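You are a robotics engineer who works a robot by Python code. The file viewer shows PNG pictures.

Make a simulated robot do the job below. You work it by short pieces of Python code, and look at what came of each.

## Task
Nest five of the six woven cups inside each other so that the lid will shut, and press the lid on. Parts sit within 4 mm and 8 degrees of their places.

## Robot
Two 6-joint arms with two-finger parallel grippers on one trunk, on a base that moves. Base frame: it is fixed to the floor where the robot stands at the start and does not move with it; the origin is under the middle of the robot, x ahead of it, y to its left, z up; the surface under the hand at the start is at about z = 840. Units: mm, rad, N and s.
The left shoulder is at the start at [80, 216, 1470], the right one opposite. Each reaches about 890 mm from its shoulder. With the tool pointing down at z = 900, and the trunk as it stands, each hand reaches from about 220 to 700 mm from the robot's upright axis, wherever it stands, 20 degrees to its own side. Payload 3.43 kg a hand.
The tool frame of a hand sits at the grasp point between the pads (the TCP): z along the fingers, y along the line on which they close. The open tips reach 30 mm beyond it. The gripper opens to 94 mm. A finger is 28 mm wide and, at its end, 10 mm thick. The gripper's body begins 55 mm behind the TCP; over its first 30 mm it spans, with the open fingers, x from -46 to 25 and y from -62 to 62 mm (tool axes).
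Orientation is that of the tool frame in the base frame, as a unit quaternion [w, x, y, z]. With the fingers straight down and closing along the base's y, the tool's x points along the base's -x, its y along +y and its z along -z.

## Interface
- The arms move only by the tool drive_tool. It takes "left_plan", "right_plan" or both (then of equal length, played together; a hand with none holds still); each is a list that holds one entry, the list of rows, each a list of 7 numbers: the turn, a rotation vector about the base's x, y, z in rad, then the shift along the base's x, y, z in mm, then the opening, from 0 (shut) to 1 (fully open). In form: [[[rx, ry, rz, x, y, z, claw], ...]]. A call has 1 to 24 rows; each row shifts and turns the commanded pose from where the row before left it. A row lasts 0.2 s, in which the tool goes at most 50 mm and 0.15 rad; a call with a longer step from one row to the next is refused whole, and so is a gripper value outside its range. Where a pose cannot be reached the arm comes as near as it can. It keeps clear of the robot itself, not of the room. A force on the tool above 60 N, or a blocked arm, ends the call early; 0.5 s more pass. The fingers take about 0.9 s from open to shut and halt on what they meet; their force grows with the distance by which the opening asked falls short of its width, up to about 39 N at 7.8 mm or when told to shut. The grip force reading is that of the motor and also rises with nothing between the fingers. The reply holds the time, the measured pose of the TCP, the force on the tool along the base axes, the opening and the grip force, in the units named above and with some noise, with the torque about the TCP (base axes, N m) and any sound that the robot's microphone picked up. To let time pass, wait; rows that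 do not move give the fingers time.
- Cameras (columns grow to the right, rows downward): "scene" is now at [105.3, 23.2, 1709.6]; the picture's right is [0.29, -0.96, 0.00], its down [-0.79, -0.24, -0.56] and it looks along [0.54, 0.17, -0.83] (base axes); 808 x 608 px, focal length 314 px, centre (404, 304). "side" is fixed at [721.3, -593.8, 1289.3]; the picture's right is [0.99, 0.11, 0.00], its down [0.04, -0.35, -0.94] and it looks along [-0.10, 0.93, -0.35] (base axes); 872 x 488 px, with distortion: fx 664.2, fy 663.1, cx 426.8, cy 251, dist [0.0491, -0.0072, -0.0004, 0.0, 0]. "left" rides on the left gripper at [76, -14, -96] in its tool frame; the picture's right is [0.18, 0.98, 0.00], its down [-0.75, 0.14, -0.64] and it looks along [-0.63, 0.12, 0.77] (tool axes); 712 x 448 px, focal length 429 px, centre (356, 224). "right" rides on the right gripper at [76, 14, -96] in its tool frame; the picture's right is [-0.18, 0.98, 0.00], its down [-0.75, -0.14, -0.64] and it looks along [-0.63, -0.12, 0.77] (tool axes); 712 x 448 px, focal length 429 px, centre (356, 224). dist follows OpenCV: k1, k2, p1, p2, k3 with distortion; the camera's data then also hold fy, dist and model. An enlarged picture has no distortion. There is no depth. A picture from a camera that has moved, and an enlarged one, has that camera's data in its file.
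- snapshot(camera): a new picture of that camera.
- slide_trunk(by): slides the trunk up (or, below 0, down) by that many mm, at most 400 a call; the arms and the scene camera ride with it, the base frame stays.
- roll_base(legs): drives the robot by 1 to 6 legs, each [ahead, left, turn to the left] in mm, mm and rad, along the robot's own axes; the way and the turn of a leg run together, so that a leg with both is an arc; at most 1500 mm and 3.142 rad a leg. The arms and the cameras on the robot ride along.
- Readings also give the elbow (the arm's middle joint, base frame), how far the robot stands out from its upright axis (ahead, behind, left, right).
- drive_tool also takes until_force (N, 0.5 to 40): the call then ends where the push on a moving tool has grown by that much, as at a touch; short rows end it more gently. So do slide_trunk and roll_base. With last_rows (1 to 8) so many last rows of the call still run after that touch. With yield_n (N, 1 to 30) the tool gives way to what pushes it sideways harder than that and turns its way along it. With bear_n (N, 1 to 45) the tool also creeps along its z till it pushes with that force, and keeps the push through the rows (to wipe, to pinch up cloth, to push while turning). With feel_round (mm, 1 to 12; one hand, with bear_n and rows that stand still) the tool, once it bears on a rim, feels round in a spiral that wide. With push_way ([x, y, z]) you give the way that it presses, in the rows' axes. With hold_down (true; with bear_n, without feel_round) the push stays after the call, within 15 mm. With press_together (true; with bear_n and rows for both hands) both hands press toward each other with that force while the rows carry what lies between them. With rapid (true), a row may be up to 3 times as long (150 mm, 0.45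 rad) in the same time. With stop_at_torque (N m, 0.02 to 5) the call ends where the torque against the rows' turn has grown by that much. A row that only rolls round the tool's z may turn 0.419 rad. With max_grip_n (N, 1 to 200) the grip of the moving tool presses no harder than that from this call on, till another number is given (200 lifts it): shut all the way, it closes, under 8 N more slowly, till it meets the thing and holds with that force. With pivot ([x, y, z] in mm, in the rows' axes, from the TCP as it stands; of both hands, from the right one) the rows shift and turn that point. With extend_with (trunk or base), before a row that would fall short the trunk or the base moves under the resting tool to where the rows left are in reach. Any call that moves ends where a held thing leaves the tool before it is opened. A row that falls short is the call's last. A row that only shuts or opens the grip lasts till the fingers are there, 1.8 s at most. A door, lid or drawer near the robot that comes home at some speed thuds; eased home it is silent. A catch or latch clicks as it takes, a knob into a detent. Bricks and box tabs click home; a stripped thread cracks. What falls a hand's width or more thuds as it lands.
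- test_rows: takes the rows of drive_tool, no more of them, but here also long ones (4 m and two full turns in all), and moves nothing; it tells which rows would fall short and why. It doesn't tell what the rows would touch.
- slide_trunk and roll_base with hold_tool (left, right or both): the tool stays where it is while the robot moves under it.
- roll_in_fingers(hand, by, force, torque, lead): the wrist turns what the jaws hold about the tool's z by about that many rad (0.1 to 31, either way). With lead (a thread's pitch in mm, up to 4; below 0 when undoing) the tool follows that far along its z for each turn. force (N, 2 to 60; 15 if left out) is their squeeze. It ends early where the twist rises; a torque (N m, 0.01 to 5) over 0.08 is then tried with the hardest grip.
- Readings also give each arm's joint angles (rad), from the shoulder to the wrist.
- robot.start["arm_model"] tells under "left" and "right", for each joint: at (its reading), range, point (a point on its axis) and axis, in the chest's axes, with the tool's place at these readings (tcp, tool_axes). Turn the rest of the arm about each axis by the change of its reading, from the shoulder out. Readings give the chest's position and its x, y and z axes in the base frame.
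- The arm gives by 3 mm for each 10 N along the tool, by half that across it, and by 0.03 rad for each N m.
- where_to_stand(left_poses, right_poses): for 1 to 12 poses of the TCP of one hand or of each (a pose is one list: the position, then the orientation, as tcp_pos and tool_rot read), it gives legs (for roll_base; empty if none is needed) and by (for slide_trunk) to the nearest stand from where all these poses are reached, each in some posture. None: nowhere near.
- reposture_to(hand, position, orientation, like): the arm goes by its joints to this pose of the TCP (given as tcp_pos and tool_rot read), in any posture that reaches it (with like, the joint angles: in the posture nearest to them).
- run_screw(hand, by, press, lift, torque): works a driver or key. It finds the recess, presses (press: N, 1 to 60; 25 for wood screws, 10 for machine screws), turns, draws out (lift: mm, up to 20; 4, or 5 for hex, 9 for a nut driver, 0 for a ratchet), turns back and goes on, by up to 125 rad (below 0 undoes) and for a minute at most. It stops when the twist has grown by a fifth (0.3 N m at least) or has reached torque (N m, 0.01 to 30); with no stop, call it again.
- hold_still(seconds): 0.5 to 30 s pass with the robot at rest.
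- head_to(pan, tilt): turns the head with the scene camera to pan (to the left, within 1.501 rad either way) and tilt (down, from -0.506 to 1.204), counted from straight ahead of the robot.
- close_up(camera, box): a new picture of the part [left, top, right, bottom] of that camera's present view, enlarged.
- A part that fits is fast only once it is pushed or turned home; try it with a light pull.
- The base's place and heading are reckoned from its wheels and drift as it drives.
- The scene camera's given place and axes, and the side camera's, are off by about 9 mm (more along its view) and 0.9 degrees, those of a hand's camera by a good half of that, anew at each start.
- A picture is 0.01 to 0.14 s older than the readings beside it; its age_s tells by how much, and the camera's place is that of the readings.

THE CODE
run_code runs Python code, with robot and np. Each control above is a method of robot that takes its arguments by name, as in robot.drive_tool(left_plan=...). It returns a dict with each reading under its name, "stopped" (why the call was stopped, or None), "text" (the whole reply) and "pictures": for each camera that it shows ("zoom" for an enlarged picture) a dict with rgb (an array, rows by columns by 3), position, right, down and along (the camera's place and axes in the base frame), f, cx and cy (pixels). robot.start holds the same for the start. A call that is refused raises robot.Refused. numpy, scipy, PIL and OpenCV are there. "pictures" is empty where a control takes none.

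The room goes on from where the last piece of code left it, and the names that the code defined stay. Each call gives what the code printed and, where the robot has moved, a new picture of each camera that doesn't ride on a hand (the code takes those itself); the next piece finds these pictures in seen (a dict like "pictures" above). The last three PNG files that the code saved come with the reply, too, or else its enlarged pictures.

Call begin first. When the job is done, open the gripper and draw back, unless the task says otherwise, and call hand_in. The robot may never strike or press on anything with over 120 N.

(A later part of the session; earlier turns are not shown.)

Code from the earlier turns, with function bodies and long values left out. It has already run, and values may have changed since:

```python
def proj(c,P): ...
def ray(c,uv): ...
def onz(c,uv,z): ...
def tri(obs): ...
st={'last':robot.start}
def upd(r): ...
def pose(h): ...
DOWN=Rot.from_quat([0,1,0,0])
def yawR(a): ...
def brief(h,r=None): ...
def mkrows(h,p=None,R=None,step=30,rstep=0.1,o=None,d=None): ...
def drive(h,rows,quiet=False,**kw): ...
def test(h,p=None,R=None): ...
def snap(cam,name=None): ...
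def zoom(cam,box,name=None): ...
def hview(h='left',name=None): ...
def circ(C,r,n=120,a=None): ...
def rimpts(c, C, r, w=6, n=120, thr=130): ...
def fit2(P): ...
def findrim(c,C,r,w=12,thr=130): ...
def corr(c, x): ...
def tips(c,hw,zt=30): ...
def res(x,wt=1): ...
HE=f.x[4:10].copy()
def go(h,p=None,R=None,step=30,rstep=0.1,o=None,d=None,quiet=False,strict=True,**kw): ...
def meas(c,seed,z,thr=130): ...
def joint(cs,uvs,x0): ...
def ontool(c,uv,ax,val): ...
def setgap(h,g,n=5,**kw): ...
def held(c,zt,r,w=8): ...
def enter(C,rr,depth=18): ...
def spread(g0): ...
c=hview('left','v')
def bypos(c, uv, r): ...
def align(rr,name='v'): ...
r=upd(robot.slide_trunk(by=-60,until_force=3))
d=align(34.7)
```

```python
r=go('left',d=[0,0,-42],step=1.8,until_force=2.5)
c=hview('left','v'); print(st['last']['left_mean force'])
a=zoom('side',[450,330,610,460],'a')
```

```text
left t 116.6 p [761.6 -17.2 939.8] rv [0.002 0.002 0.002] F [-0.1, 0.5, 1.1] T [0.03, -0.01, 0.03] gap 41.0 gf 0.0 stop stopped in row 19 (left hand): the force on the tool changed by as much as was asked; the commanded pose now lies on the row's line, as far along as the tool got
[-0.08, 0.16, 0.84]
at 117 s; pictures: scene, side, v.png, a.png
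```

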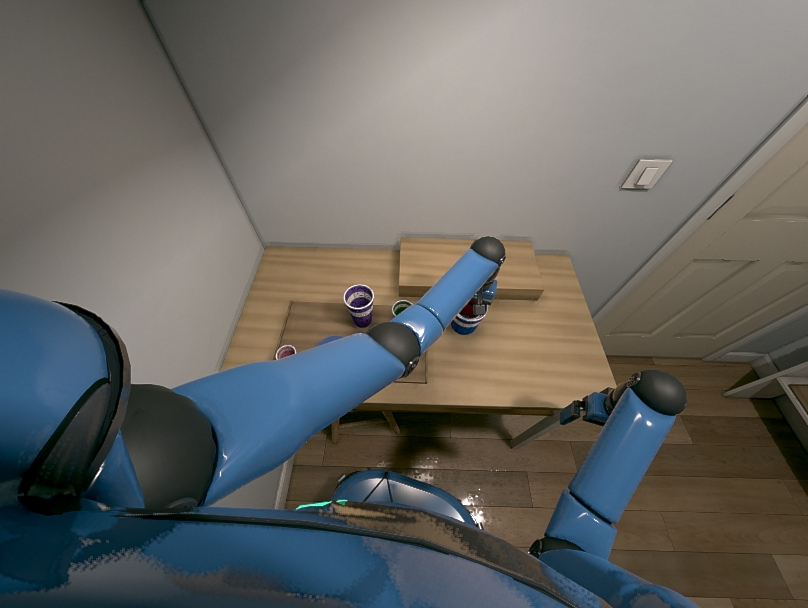

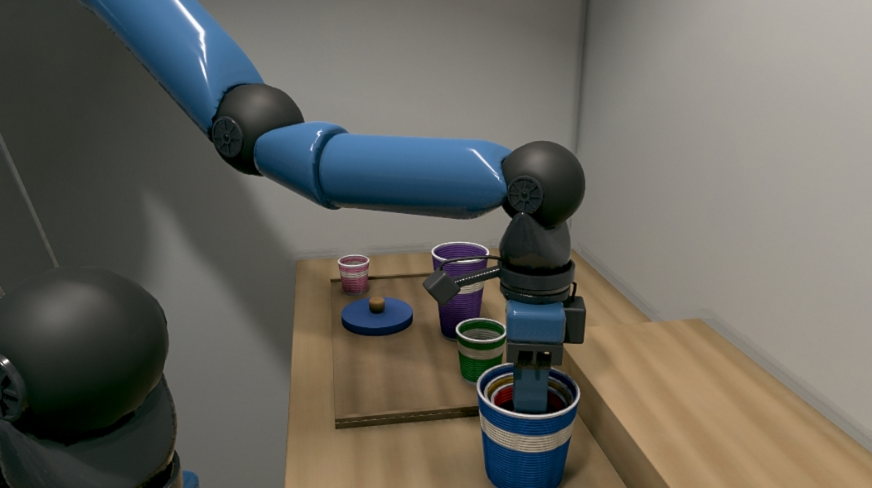

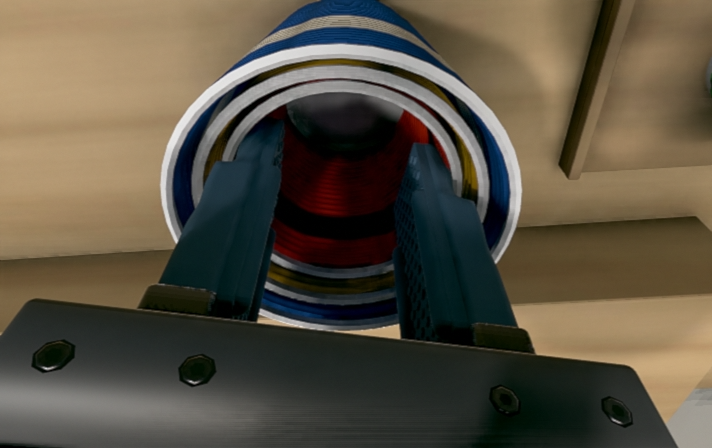

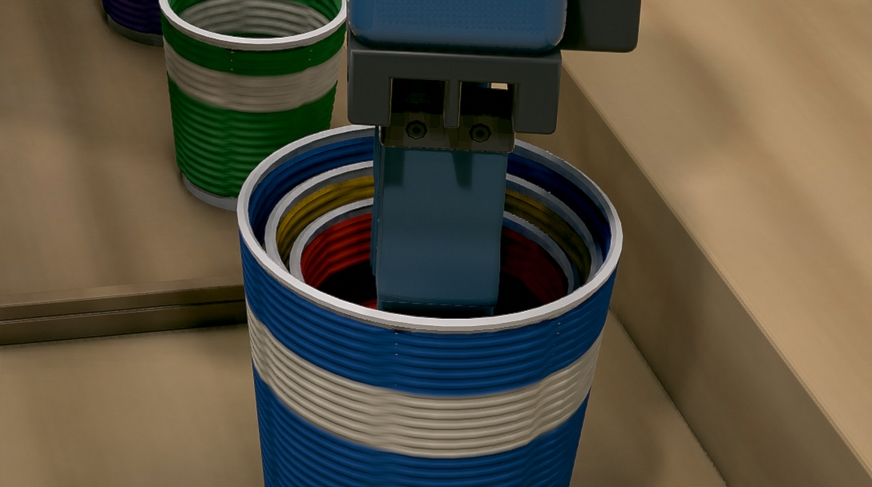

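```python
setgap('left',8,n=6)
go('left',d=[0,0,50],step=8)
r=upd(robot.slide_trunk(by=60)); brief('left')
c=hview('left','v1')
go('left',[714,155,1020],DOWN)
go('left',[714,155,985],DOWN,step=12)
c=hview('left','v2')
zG=916
o=findrim(corr(c,HE),[714,156,zG],29,w=10); print(o[1:],len(o[0]))
```

```text
left t 119.3 p [761.9 -17.3 940.1] rv [0.002 0.002 0.002] F [0.7, 0.4, 0.8] T [0.01, 0.03, 0.01] gap 8.1 gf 0.0 stop None
left t 121.1 p [760.9 -18.  990.9] rv [0.002 0.002 0.002] F [0.1, 0.2, 0.2] T [0.02, 0.01, -0.01] gap 8.1 gf 0.0 stop None
left t 122.4 p [ 761.6  -17.1 1049.1] rv [0.002 0.002 0.002] F [0.3, -0.2, 1.3] T [0.02, 0.03, 0.04] gap 8.1 gf 0.1 stop None
left t 124.8 p [ 713.7  155.6 1019.3] rv [-0.006 -0.002 -0.006] F [-0.1, 0.5, -0.6] T [0.0, 0.03, 0.01] gap 8.1 gf 0.1 stop None
left t 125.8 p [714.5 155.9 986.1] rv [-0.004 -0.002  0.002] F [0.2, -0.1, 0.9] T [0.02, -0.02, 0.01] gap 8.1 gf 0.0 stop None
(array([710.8991094 , 155.15083806, 916.        ]), np.float64(29.399701501811187), np.float64(0.14059792899049636)) 84
at 126 s; pictures: scene, side, v1.png, v2.png
```

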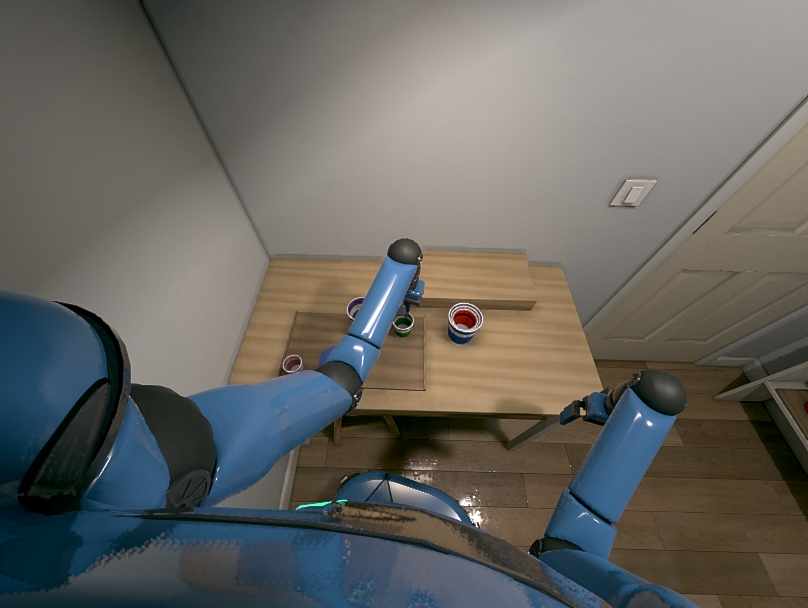

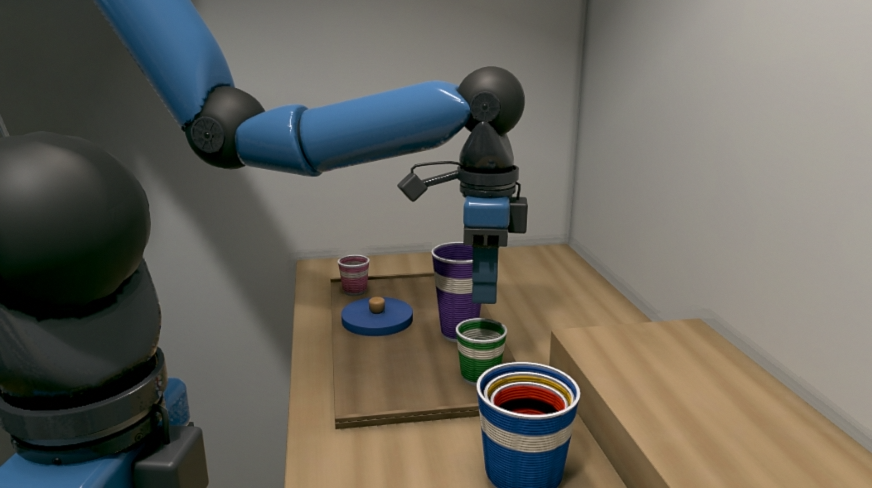

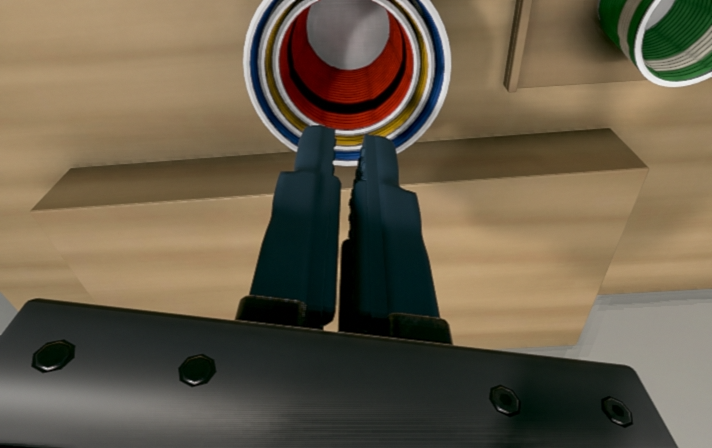

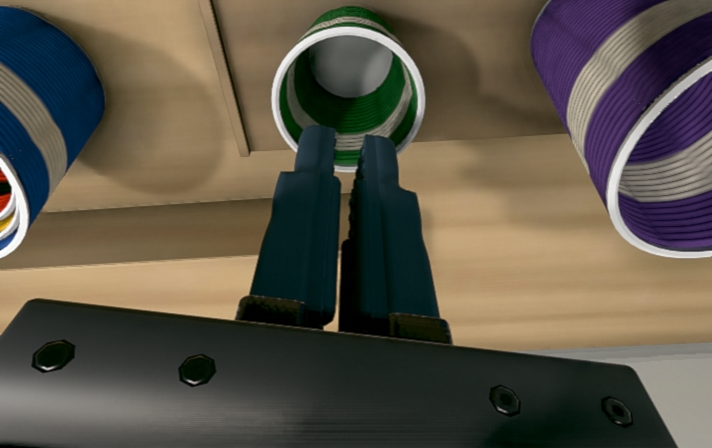

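```python
r,o=enter(o[1],o[2])
assert r['stopped'] is None
spread(20)
c=hview('left'); held(c,12,29,w=5)
go('left',d=[0,0,15],step=4)
c=hview('left','v2'); oh=held(c,12,29,w=5)
```

```text
left t 127.6 p [712.3 155.3 954.1] rv [0.006 0.002 0.002] F [-0.4, -0.7, -0.1] T [-0.02, -0.01, 0.02] gap 8.1 gf 0.1 stop None
rim [710.3 156.5 916. ] 29.3 70 tcp [712.2 155.3 954.3]
left t 130.0 p [710.4 155.8 927.6] rv [ 0.002 -0.004 -0.004] F [-0.1, 0.7, -1.8] T [0.0, 0.03, -0.01] gap 8.1 gf 0.1 stop None
rim [711.3 156.9 916. ] 29.86 63 tcp [710.6 156.1 927.7]
ask 20 gap 19.8 [0.1, 0.4, 0.1]
ask 23.5 gap 23.7 [-0.9, 0.7, 0.2]
ask 27.0 gap 24.9 [0.2, 0.1, 1.5]
held rim rel. TCP [  1.    1.1 -12. ] r 29.93 rms 0.09 50
left t 136.1 p [710.3 156.9 942.5] rv [ 0.002 -0.004 -0.002] F [1.0, 0.4, -0.1] T [0.02, 0.01, -0.01] gap 24.9 gf 0.0 stop None
held rim rel. TCP [ -0.2  -0.  -12. ] r 29.79 rms 0.1 49
at 137 s; pictures: scene, side, v.png, v2.png
```

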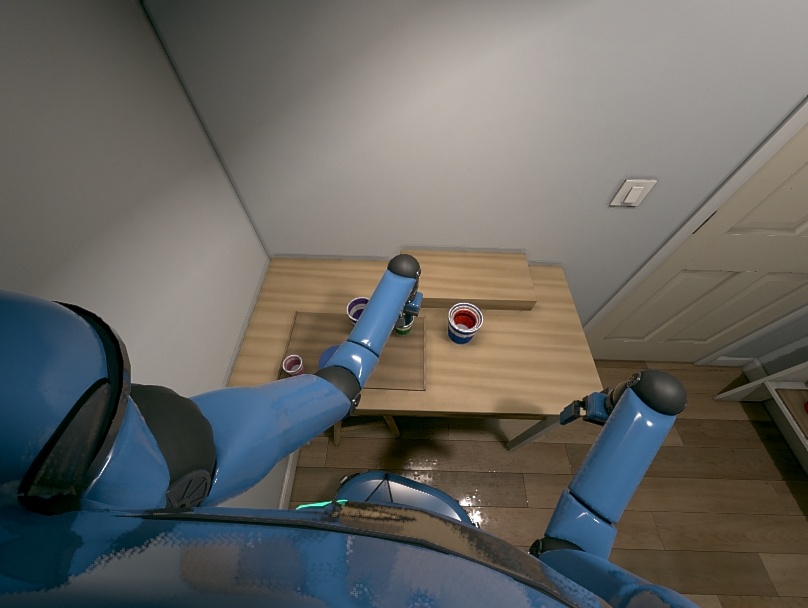

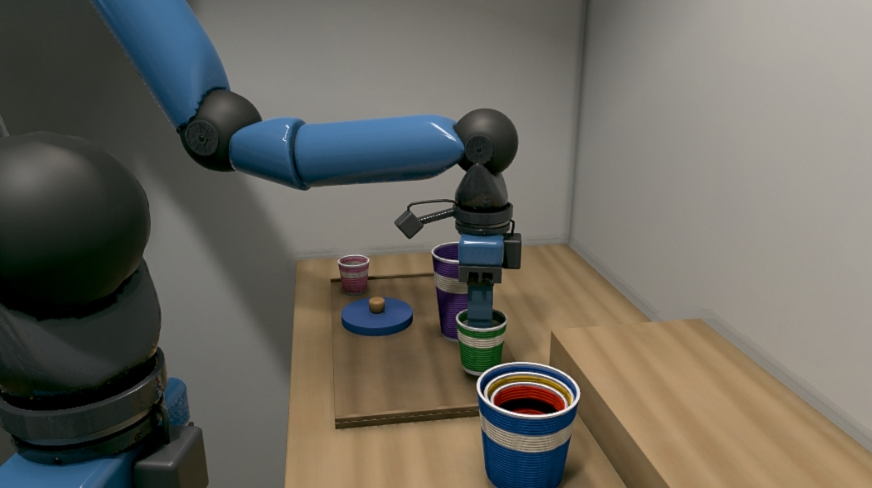

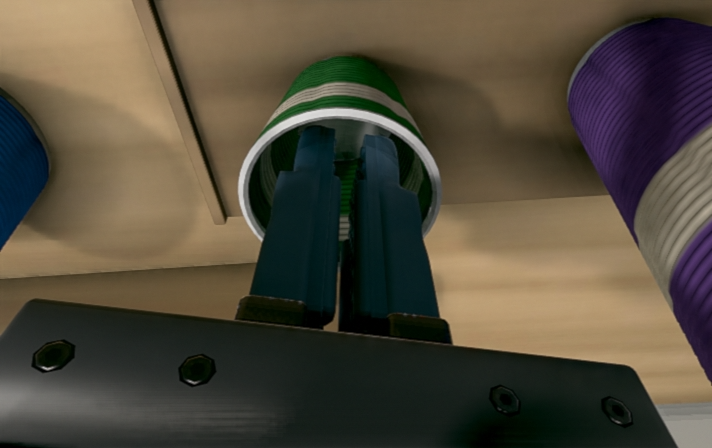

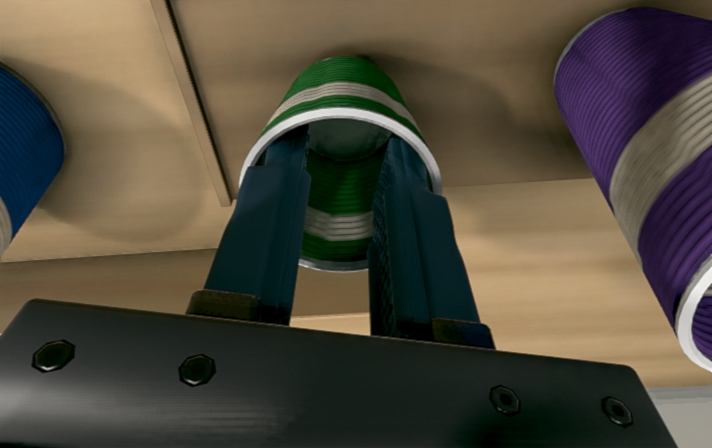

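```python
go('left',[715,150,1045],DOWN,step=12)
go('left',[762,-17,1050],DOWN,step=16)
d=align(29.4)
assert np.abs(d[:2]).max()<5
r=upd(robot.slide_trunk(by=-60,until_force=3)); brief('left')
d=align(29.4)
assert np.abs(d[:2]).max()<5
go('left',d=[d[0],d[1],-28],step=6,until_force=3)
d=align(29.4)
a=zoom('side',[450,330,610,460],'a')
```

```text
left t 138.9 p [ 714.5  148.7 1045. ] rv [ 0.     0.006 -0.002] F [0.4, -0.5, -0.1] T [0.04, 0.02, 0.01] gap 24.9 gf 0.0 stop None
left t 141.8 p [ 762.   -16.4 1049.9] rv [-0.006 -0.006 -0.004] F [0.4, 0.0, -0.1] T [0.0, 0.02, 0.0] gap 24.8 gf 0.0 stop None
held [ 761.2  -15.5 1040.5] 52 0.09 blue [761.9 -16.8 942.7] 50 0.41 diff [  0.7  -1.2 -97.8] planar diff [ -1.   -1.4 -96.4]
left t 146.9 p [762.1 -16.2 989.9] rv [-0.004 -0.006 -0.004] F [-0.7, 0.4, 0.8] T [-0.02, -0.01, -0.01] gap 24.8 gf 0.1 stop None
held [760.6 -17.5 980.8] 50 0.56 blue [761.1 -17.9 942.8] 64 0.15 diff [  0.5  -0.4 -38. ] planar diff [ -0.8  -0.5 -36.8]
left t 149.6 p [760.8 -17.  961.1] rv [-0.006 -0.006 -0.004] F [-0.4, 0.5, 0.2] T [0.0, 0.01, 0.01] gap 25.0 gf 0.0 stop None
held [760.1 -17.7 951.4] 49 0.09 blue [761.6 -17.7 941. ] 85 0.2 diff [  1.5   0.1 -10.4] planar diff [-0.5 -0.2 -7.7]
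at 150 s; pictures: scene, side, v.png, a.png
```

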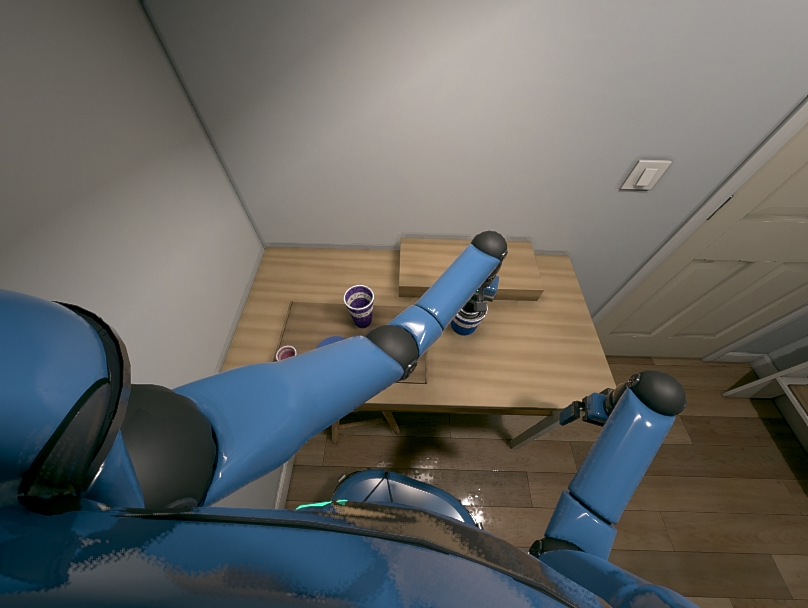

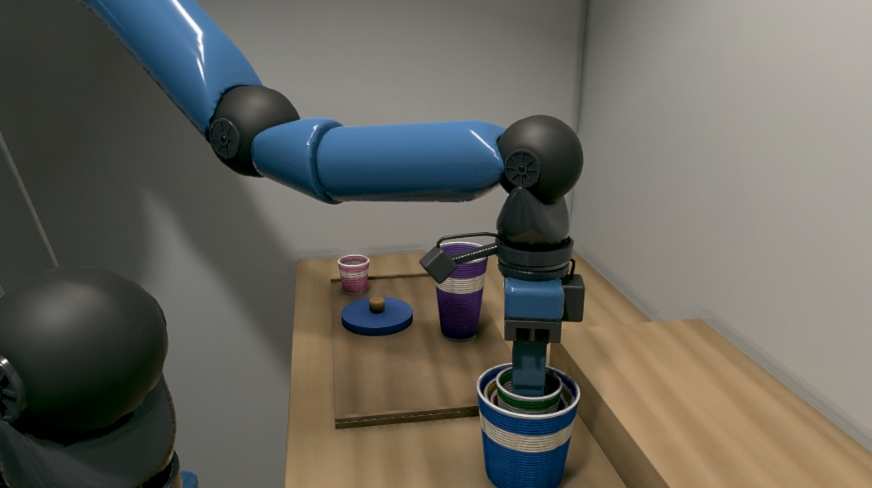

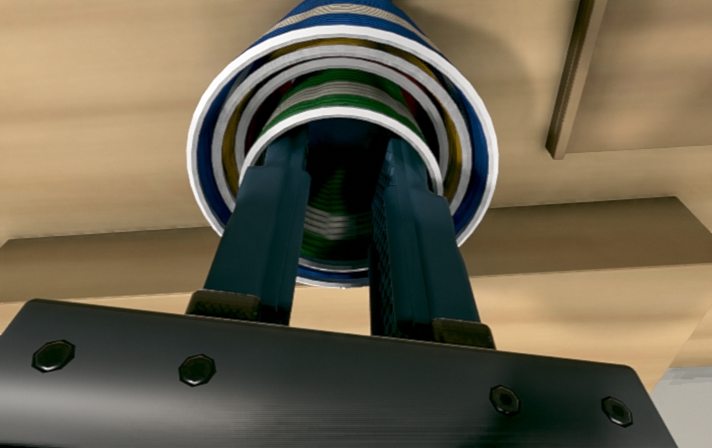

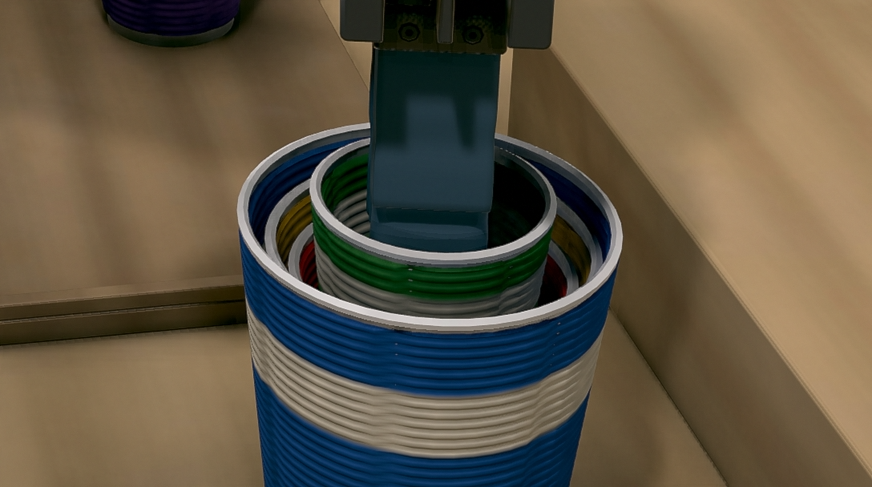

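```python
r=go('left',d=[0.5,0,-40],step=1.7,until_force=2.5)
c=hview('left','v'); print(st['last']['left_mean force'])
a=zoom('side',[450,330,610,460],'a')
```

```text
left t 154.7 p [761.2 -16.4 929.7] rv [-0.004 -0.004 -0.004] F [0.0, 0.6, 0.9] T [0.03, 0.0, 0.03] gap 25.1 gf 0.0 stop stopped in row 20 (left hand): the force on the tool changed by as much as was asked; the commanded pose now lies on the row's line, as far along as the tool got
[-0.03, 0.33, 0.42]
at 155 s; pictures: scene, side, v.png, a.png
```

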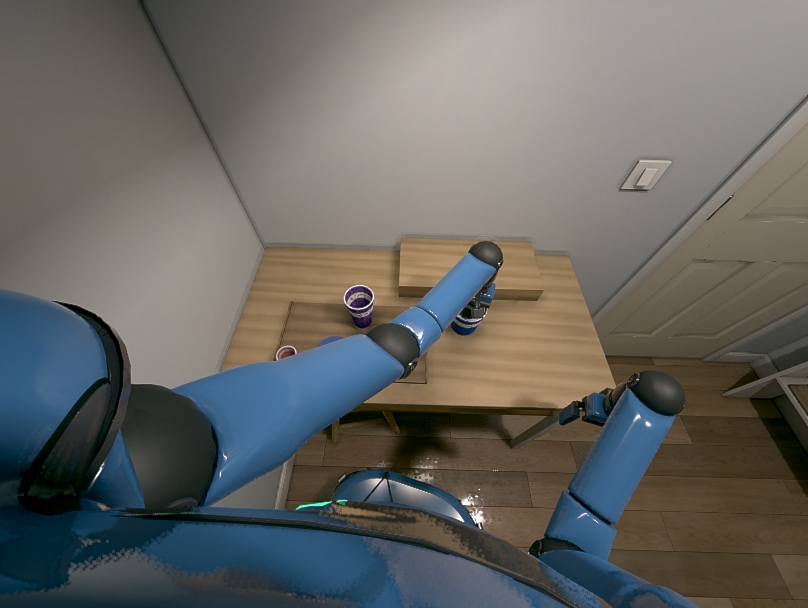

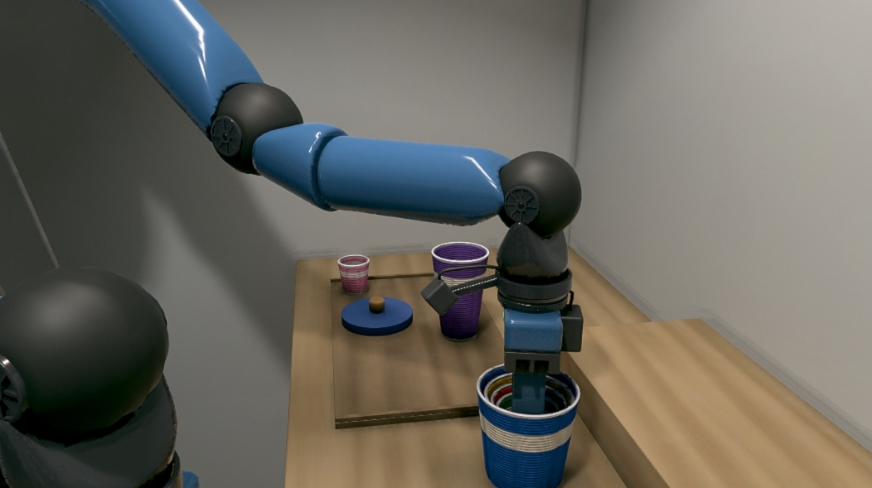

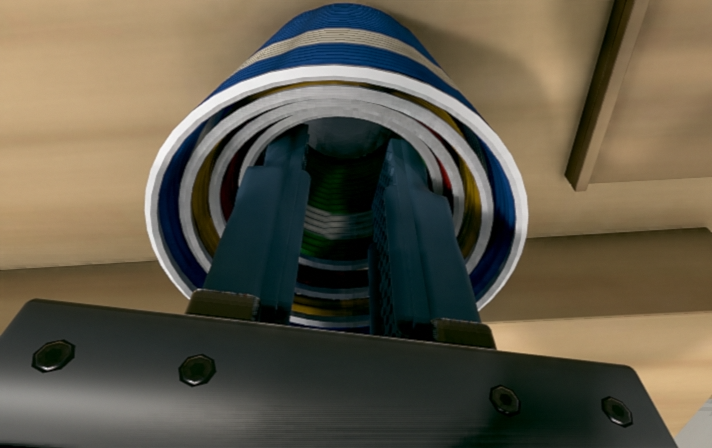

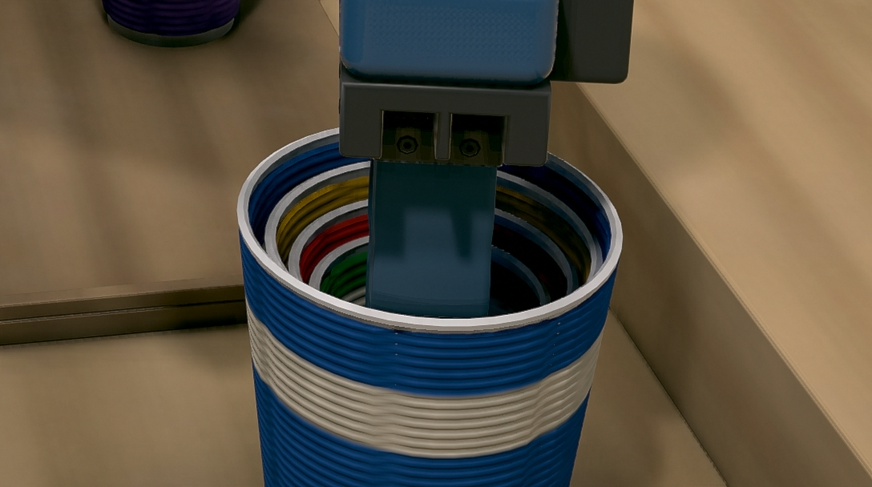

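```python
setgap('left',1,n=6)
go('left',d=[0,0,58],step=8)
r=upd(robot.slide_trunk(by=60)); brief('left')
c=hview('left','v1')
go('left',[620,70,1005],DOWN)
go('left',[550,220,985],DOWN)
go('left',[552,305,975],DOWN)
cl=hview('left','v2')
go('left',[497,408,975],DOWN)
c=hview('left','v3')
zP=904.5
o=findrim(corr(c,HE),[497,409,zP],23.5,w=10); print(o[1:],len(o[0]))
```

```text
left t 157.2 p [760.9 -16.7 929.8] rv [-0.004 -0.006 -0.004] F [-0.7, -0.1, 0.3] T [0.01, 0.01, -0.03] gap 0.0 gf 30.0 stop None
left t 159.3 p [761.3 -16.4 987.2] rv [-0.004 -0.006 -0.004] F [0.3, 0.5, -0.5] T [-0.02, -0.04, -0.02] gap 0.0 gf 30.5 stop None
left t 160.6 p [ 762.9  -16.3 1047.3] rv [-0.004 -0.006 -0.004] F [0.8, 0.2, -0.2] T [0.0, 0.01, 0.0] gap 0.0 gf 30.5 stop None
left t 162.8 p [ 620.8   69.2 1007.6] rv [-0.002  0.002  0.006] F [0.4, 0.6, 1.0] T [0.02, 0.01, -0.01] gap 0.0 gf 30.1 stop None
left t 164.6 p [547.4 221.5 980.6] rv [ 0.002  0.002 -0.004] F [0.0, -0.8, -0.9] T [-0.01, -0.02, -0.02] gap 0.0 gf 30.4 stop None
left t 165.7 p [550.8 304.8 976.9] rv [ 0.002 -0.006  0.004] F [-0.4, 0.1, 0.4] T [0.0, 0.0, 0.0] gap 0.0 gf 30.1 stop None
left t 167.5 p [500.5 407.8 975.7] rv [-0.002  0.002 -0.004] F [0.4, 0.5, 0.0] T [-0.03, 0.01, -0.02] gap 0.0 gf 29.8 stop None
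(array([497.92726583, 405.60618059, 904.5       ]), np.float64(23.66162701554003), np.float64(0.1408678627641411)) 95
at 168 s; pictures: scene, side, v1.png, v2.png, v3.png
```

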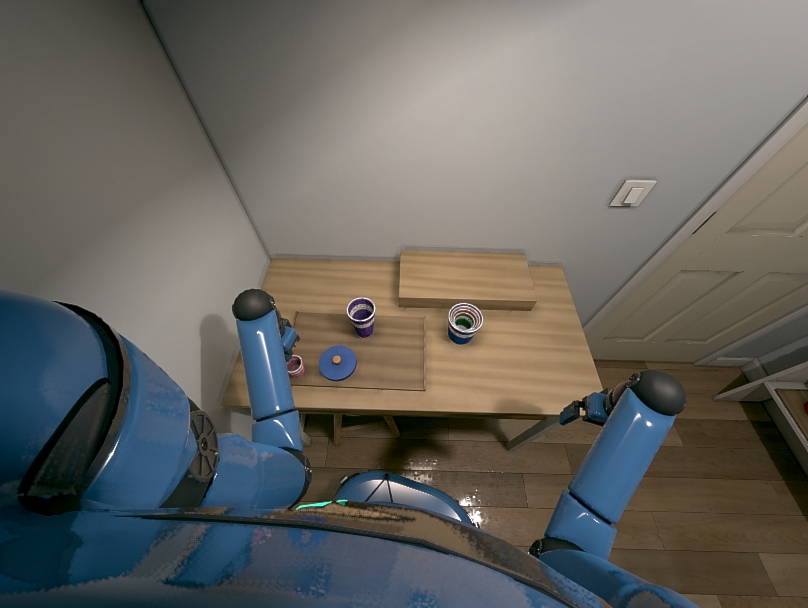

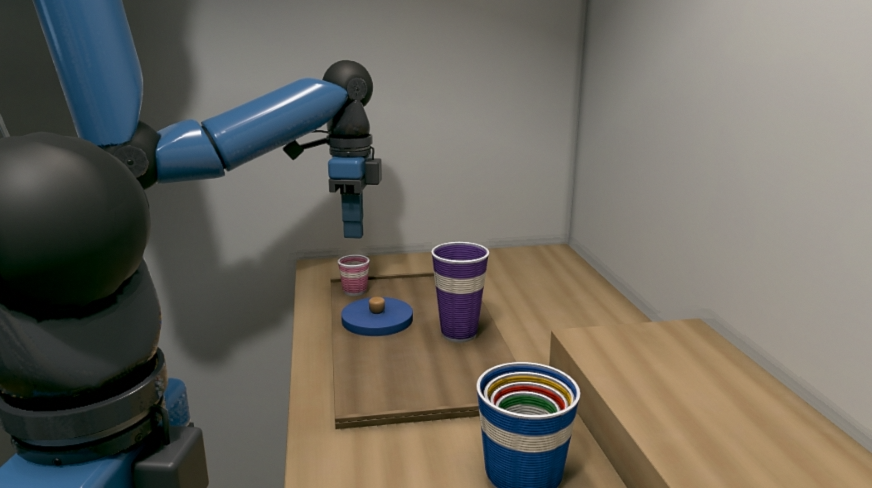

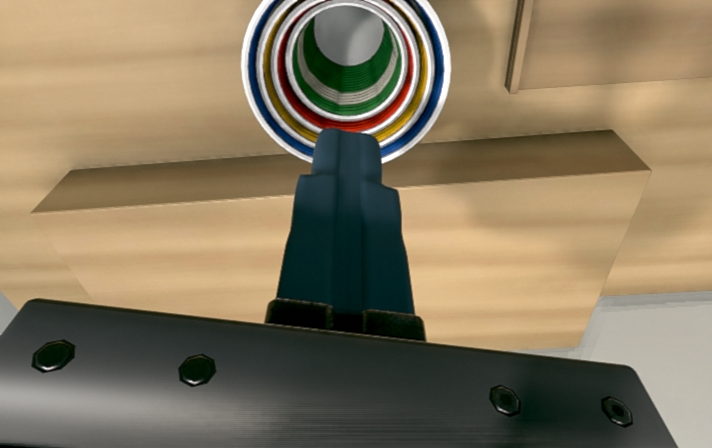

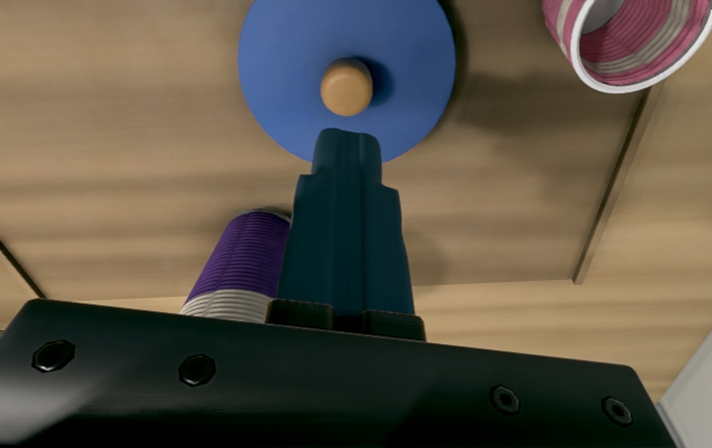

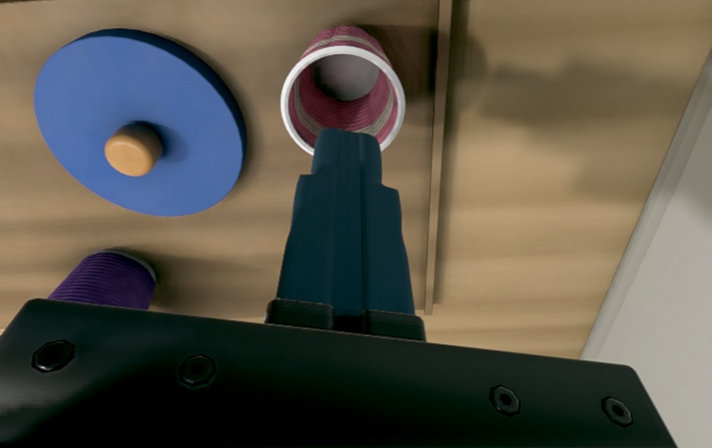

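```python
cp=c
r,o=enter(o[1],o[2],depth=16)
a=zoom('side',[300,210,445,320],'a')
```

```text
left t 169.2 p [495.6 404.6 940.9] rv [-0.002  0.002 -0.004] F [-0.6, 0.7, 0.4] T [0.01, -0.04, 0.03] gap 0.0 gf 30.2 stop None
rim [497.6 405.8 904.5] 24.01 62 tcp [495.7 404.6 940.8]
left t 171.3 p [498.6 406.8 920.1] rv [-0.002  0.004  0.004] F [-0.6, 0.1, -0.3] T [-0.02, 0.0, 0.02] gap 0.0 gf 30.4 stop None
rim [495.7 408.2 904.5] 23.72 57 tcp [498.4 406.6 920.2]
at 172 s; pictures: scene, side, v.png, a.png
```

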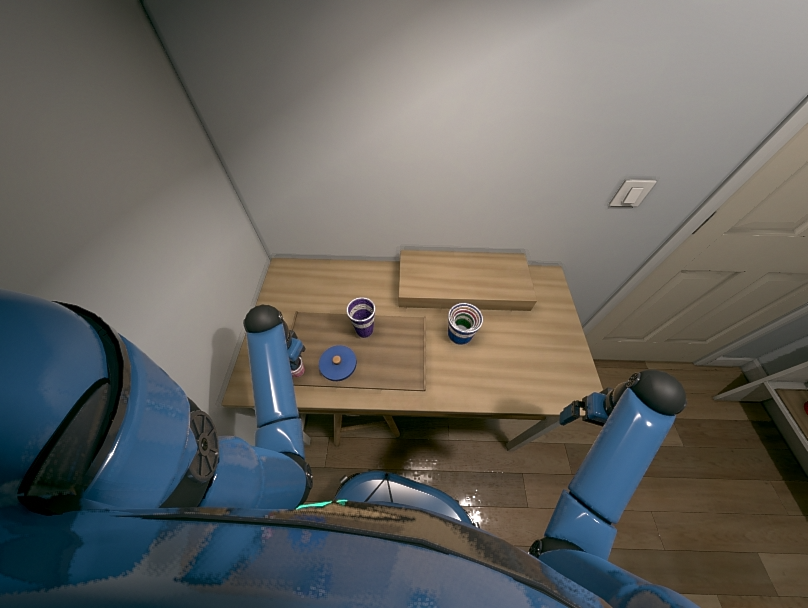

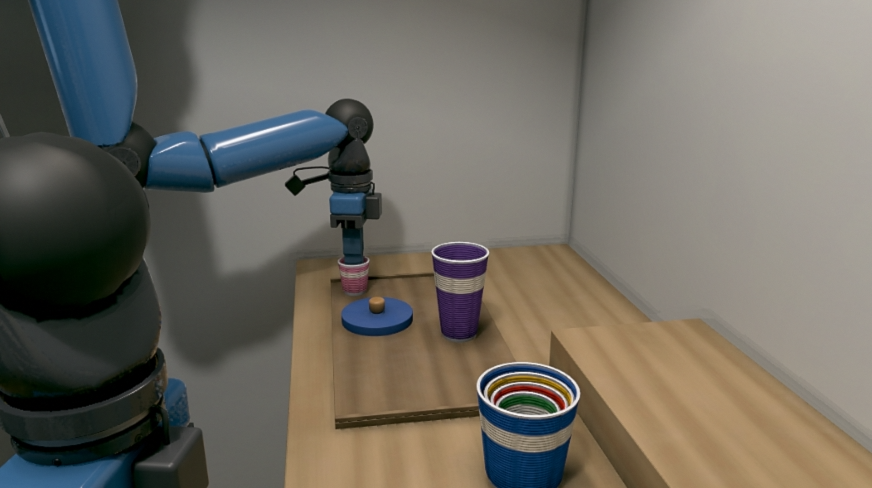

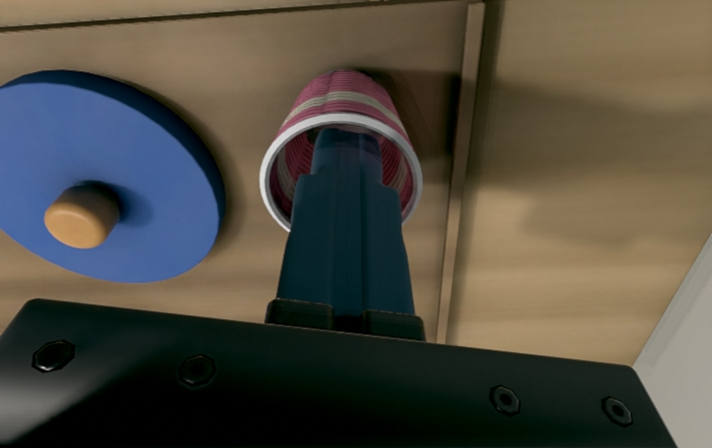

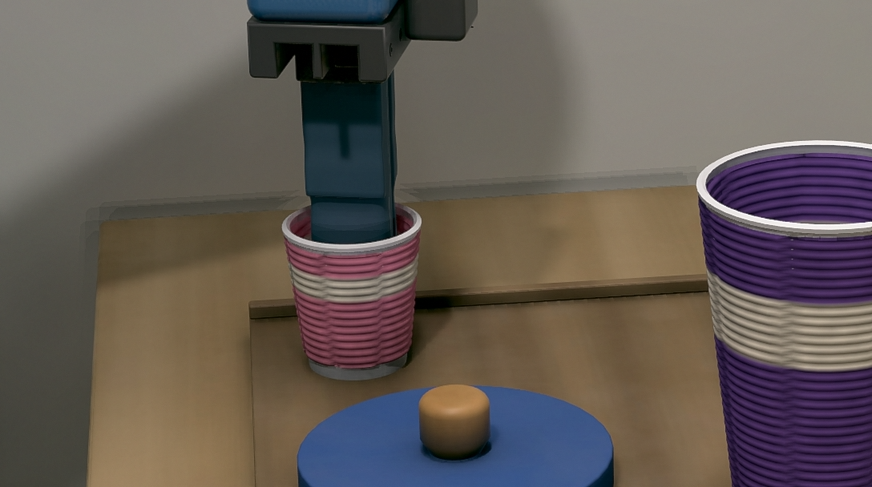

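```python
spread(6)
c=hview('left'); held(c,14,23.8,w=4)
go('left',d=[0,0,15],step=4)
c=hview('left','v2'); oh=held(c,14,23.8,w=4)
a=zoom('side',[300,210,445,320],'a')
```

```text
ask 6 gap 6.3 [0.0, -0.1, -1.0]
ask 9.5 gap 10.2 [-0.6, 0.0, -0.4]
ask 13.0 gap 11.9 [-0.3, -0.2, -0.6]
ask 16.5 gap 13.6 [0.0, -0.5, -0.1]
held rim rel. TCP [ -4.7   0.4 -14. ] r 23.38 rms 0.27 48
left t 178.9 p [498.4 405.8 934.8] rv [ 0.002 -0.006  0.004] F [0.2, 0.3, -0.3] T [0.01, -0.01, -0.01] gap 13.7 gf 0.0 stop None
held rim rel. TCP [ -3.6  -0.3 -14. ] r 23.66 rms 0.27 48
at 179 s; pictures: scene, side, v2.png, a.png
```

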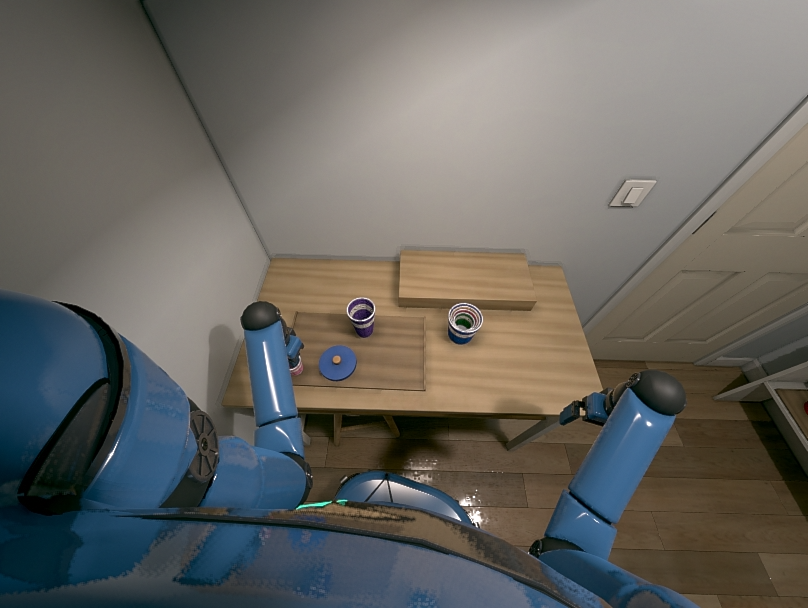

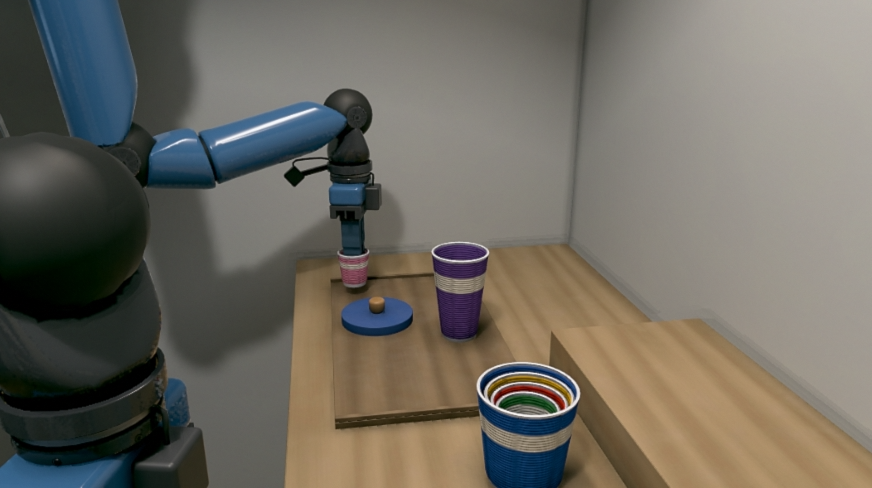

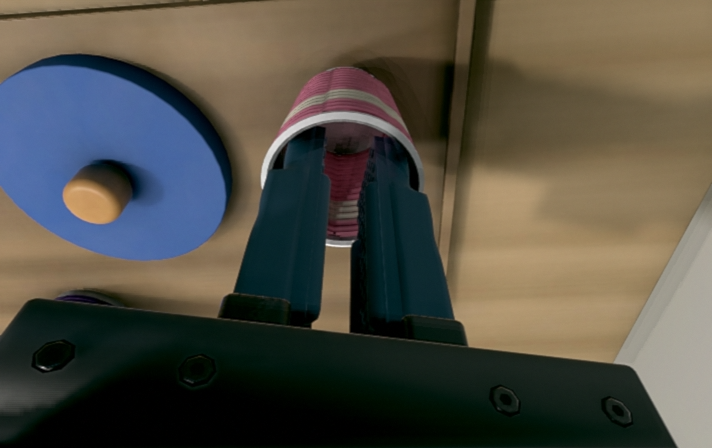

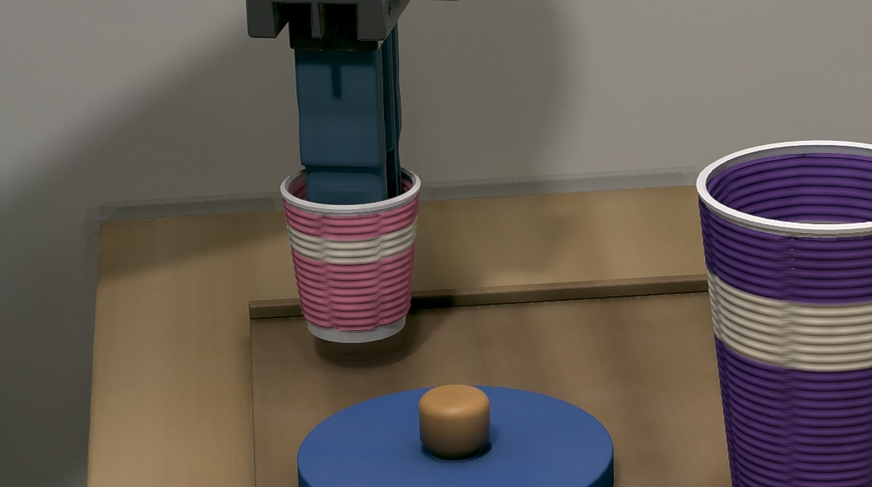

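```python
go('left',[500,404,980],DOWN,step=10)
go('left',[535,330,982],DOWN,step=15)
go('left',[565,215,987],DOWN,step=15)
go('left',[640,40,1025],DOWN,step=16)
go('left',[680,-10,1042],DOWN,step=16)
go('left',[763,-17,1042],DOWN,step=16)
def align(rr,name='v',zt=12,dx=-1):
    c=hview('left',name); cc=corr(c,HE)
    oh=findrim(cc,[c['tcp'][0]+dx,c['tcp'][1],c['tcp'][2]-zt],rr,w=4)
    ob=findrim(cc,[761.5,-17,941.3],47.5,w=4)
    H=bypos(c,oh[0],rr); B=bypos(c,ob[0],47.3)
    print('held',H.round(1),len(oh[0]),round(oh[3],2),'blue',B.round(1),len(ob[0]),round(ob[3],2),'diff',(B-H).round(1),'planar diff',(ob[1]-oh[1]).round(1))
    return (ob[1]-oh[1])
d=align(23.8,zt=15.5,dx=-2)
assert np.abs(d[:2]).max()<5
r=upd(robot.slide_trunk(by=-70,until_force=3)); brief('left')
d=align(23.8,zt=15.5,dx=-2)
a=zoom('side',[450,330,610,460],'a')
```

```text
left t 180.8 p [500.9 404.7 981.3] rv [0.    0.004 0.006] F [0.2, 0.8, 0.7] T [-0.03, -0.02, 0.04] gap 14.2 gf 0.0 stop None
left t 182.4 p [534.3 330.9 980.9] rv [ 0.002  0.006 -0.004] F [0.5, 0.5, -0.5] T [-0.01, 0.03, 0.0] gap 14.3 gf 0.1 stop None
left t 184.6 p [563.8 214.  987.1] rv [ 0.006 -0.004 -0.004] F [0.4, -0.7, 0.2] T [0.0, -0.01, 0.01] gap 14.3 gf 0.1 stop None
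left t 187.7 p [ 641.9   39.3 1023.5] rv [-0.004 -0.004  0.004] F [0.2, -0.5, 0.8] T [0.01, -0.02, -0.05] gap 14.5 gf 0.2 stop None
left t 189.0 p [ 680.8   -9.4 1042.6] rv [-0.004  0.006  0.004] F [-0.1, 0.2, -0.6] T [-0.02, 0.01, -0.02] gap 14.5 gf 0.2 stop None
left t 190.8 p [ 761.5  -16.3 1042.3] rv [-0.002 -0.006 -0.006] F [-0.6, -0.7, -1.0] T [0.02, 0.0, 0.0] gap 14.5 gf 0.0 stop None
held [ 758.9  -14.6 1027.7] 54 0.2 blue [762.2 -16.3 941.3] 57 0.07 diff [  3.2  -1.6 -86.4] planar diff [  2.2  -1.8 -85.1]
left t 196.5 p [760.8 -15.7 972.9] rv [-0.002 -0.006 -0.006] F [-0.3, 0.7, 0.6] T [0.01, 0.01, -0.02] gap 14.6 gf 0.1 stop None
held [759.4 -16.  958.9] 54 0.1 blue [762.1 -17.  941.8] 85 0.2 diff [  2.7  -1.  -17.1] planar diff [  1.9  -1.1 -16. ]
at 197 s; pictures: scene, side, v.png, a.png
```

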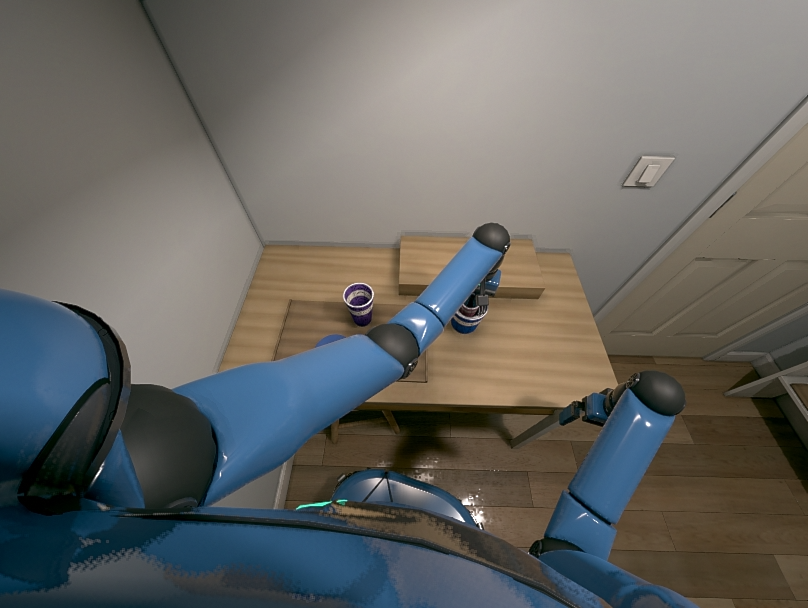

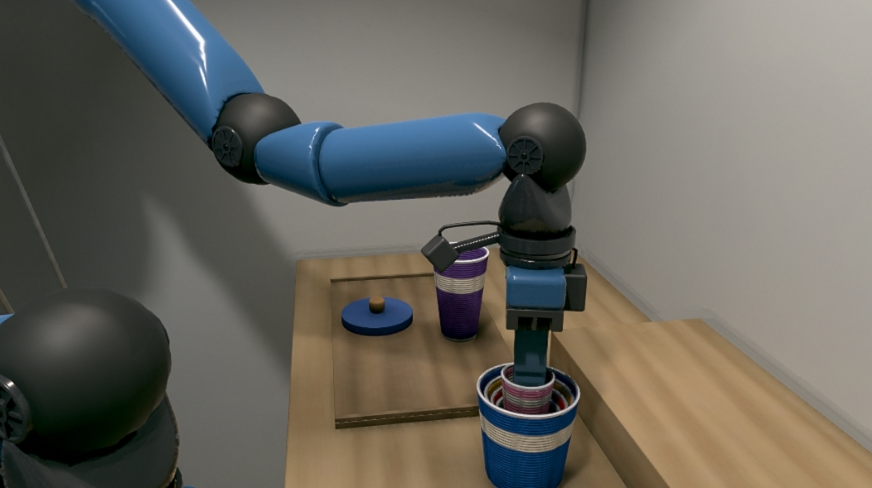

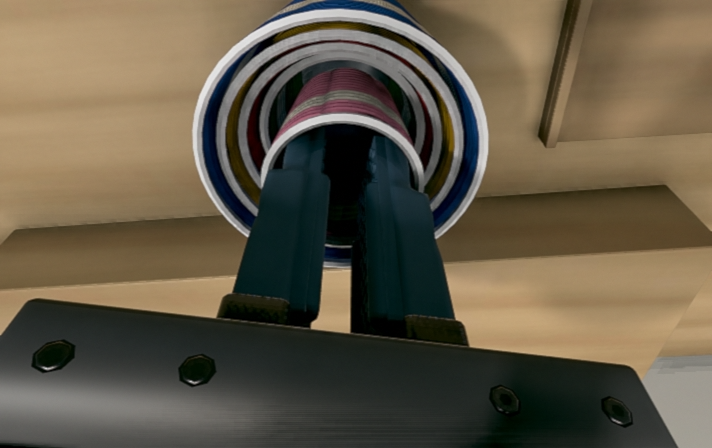

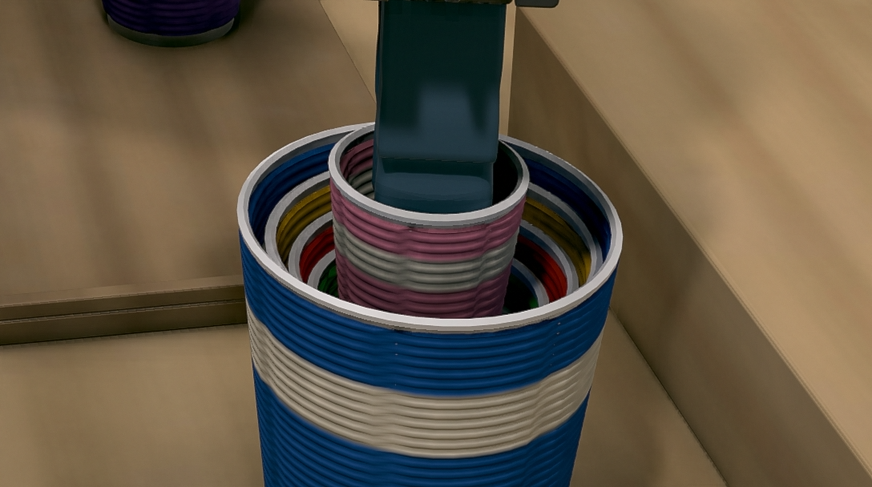

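```python
go('left',d=[1.5,-1,-22],step=5,until_force=3)
r=go('left',d=[0,0,-32],step=1.5,until_force=2.5)
c=hview('left','v'); print(st['last']['left_mean force'])
a=zoom('side',[450,330,610,460],'a')
```

```text
left t 198.4 p [763.5 -15.1 950.2] rv [-0.002 -0.004 -0.006] F [-0.8, -1.3, -0.1] T [-0.04, 0.02, 0.01] gap 14.6 gf 0.1 stop None
left t 202.4 p [764.  -15.6 925.6] rv [-0.002 -0.006 -0.006] F [-0.4, 1.1, 1.3] T [0.03, 0.0, -0.01] gap 14.6 gf 0.0 stop stopped in row 18 (left hand): the force on the tool changed by as much as was asked; the commanded pose now lies on the row's line, as far along as the tool got
[-0.52, 0.07, 1.06]
at 203 s; pictures: scene, side, v.png, a.png
```

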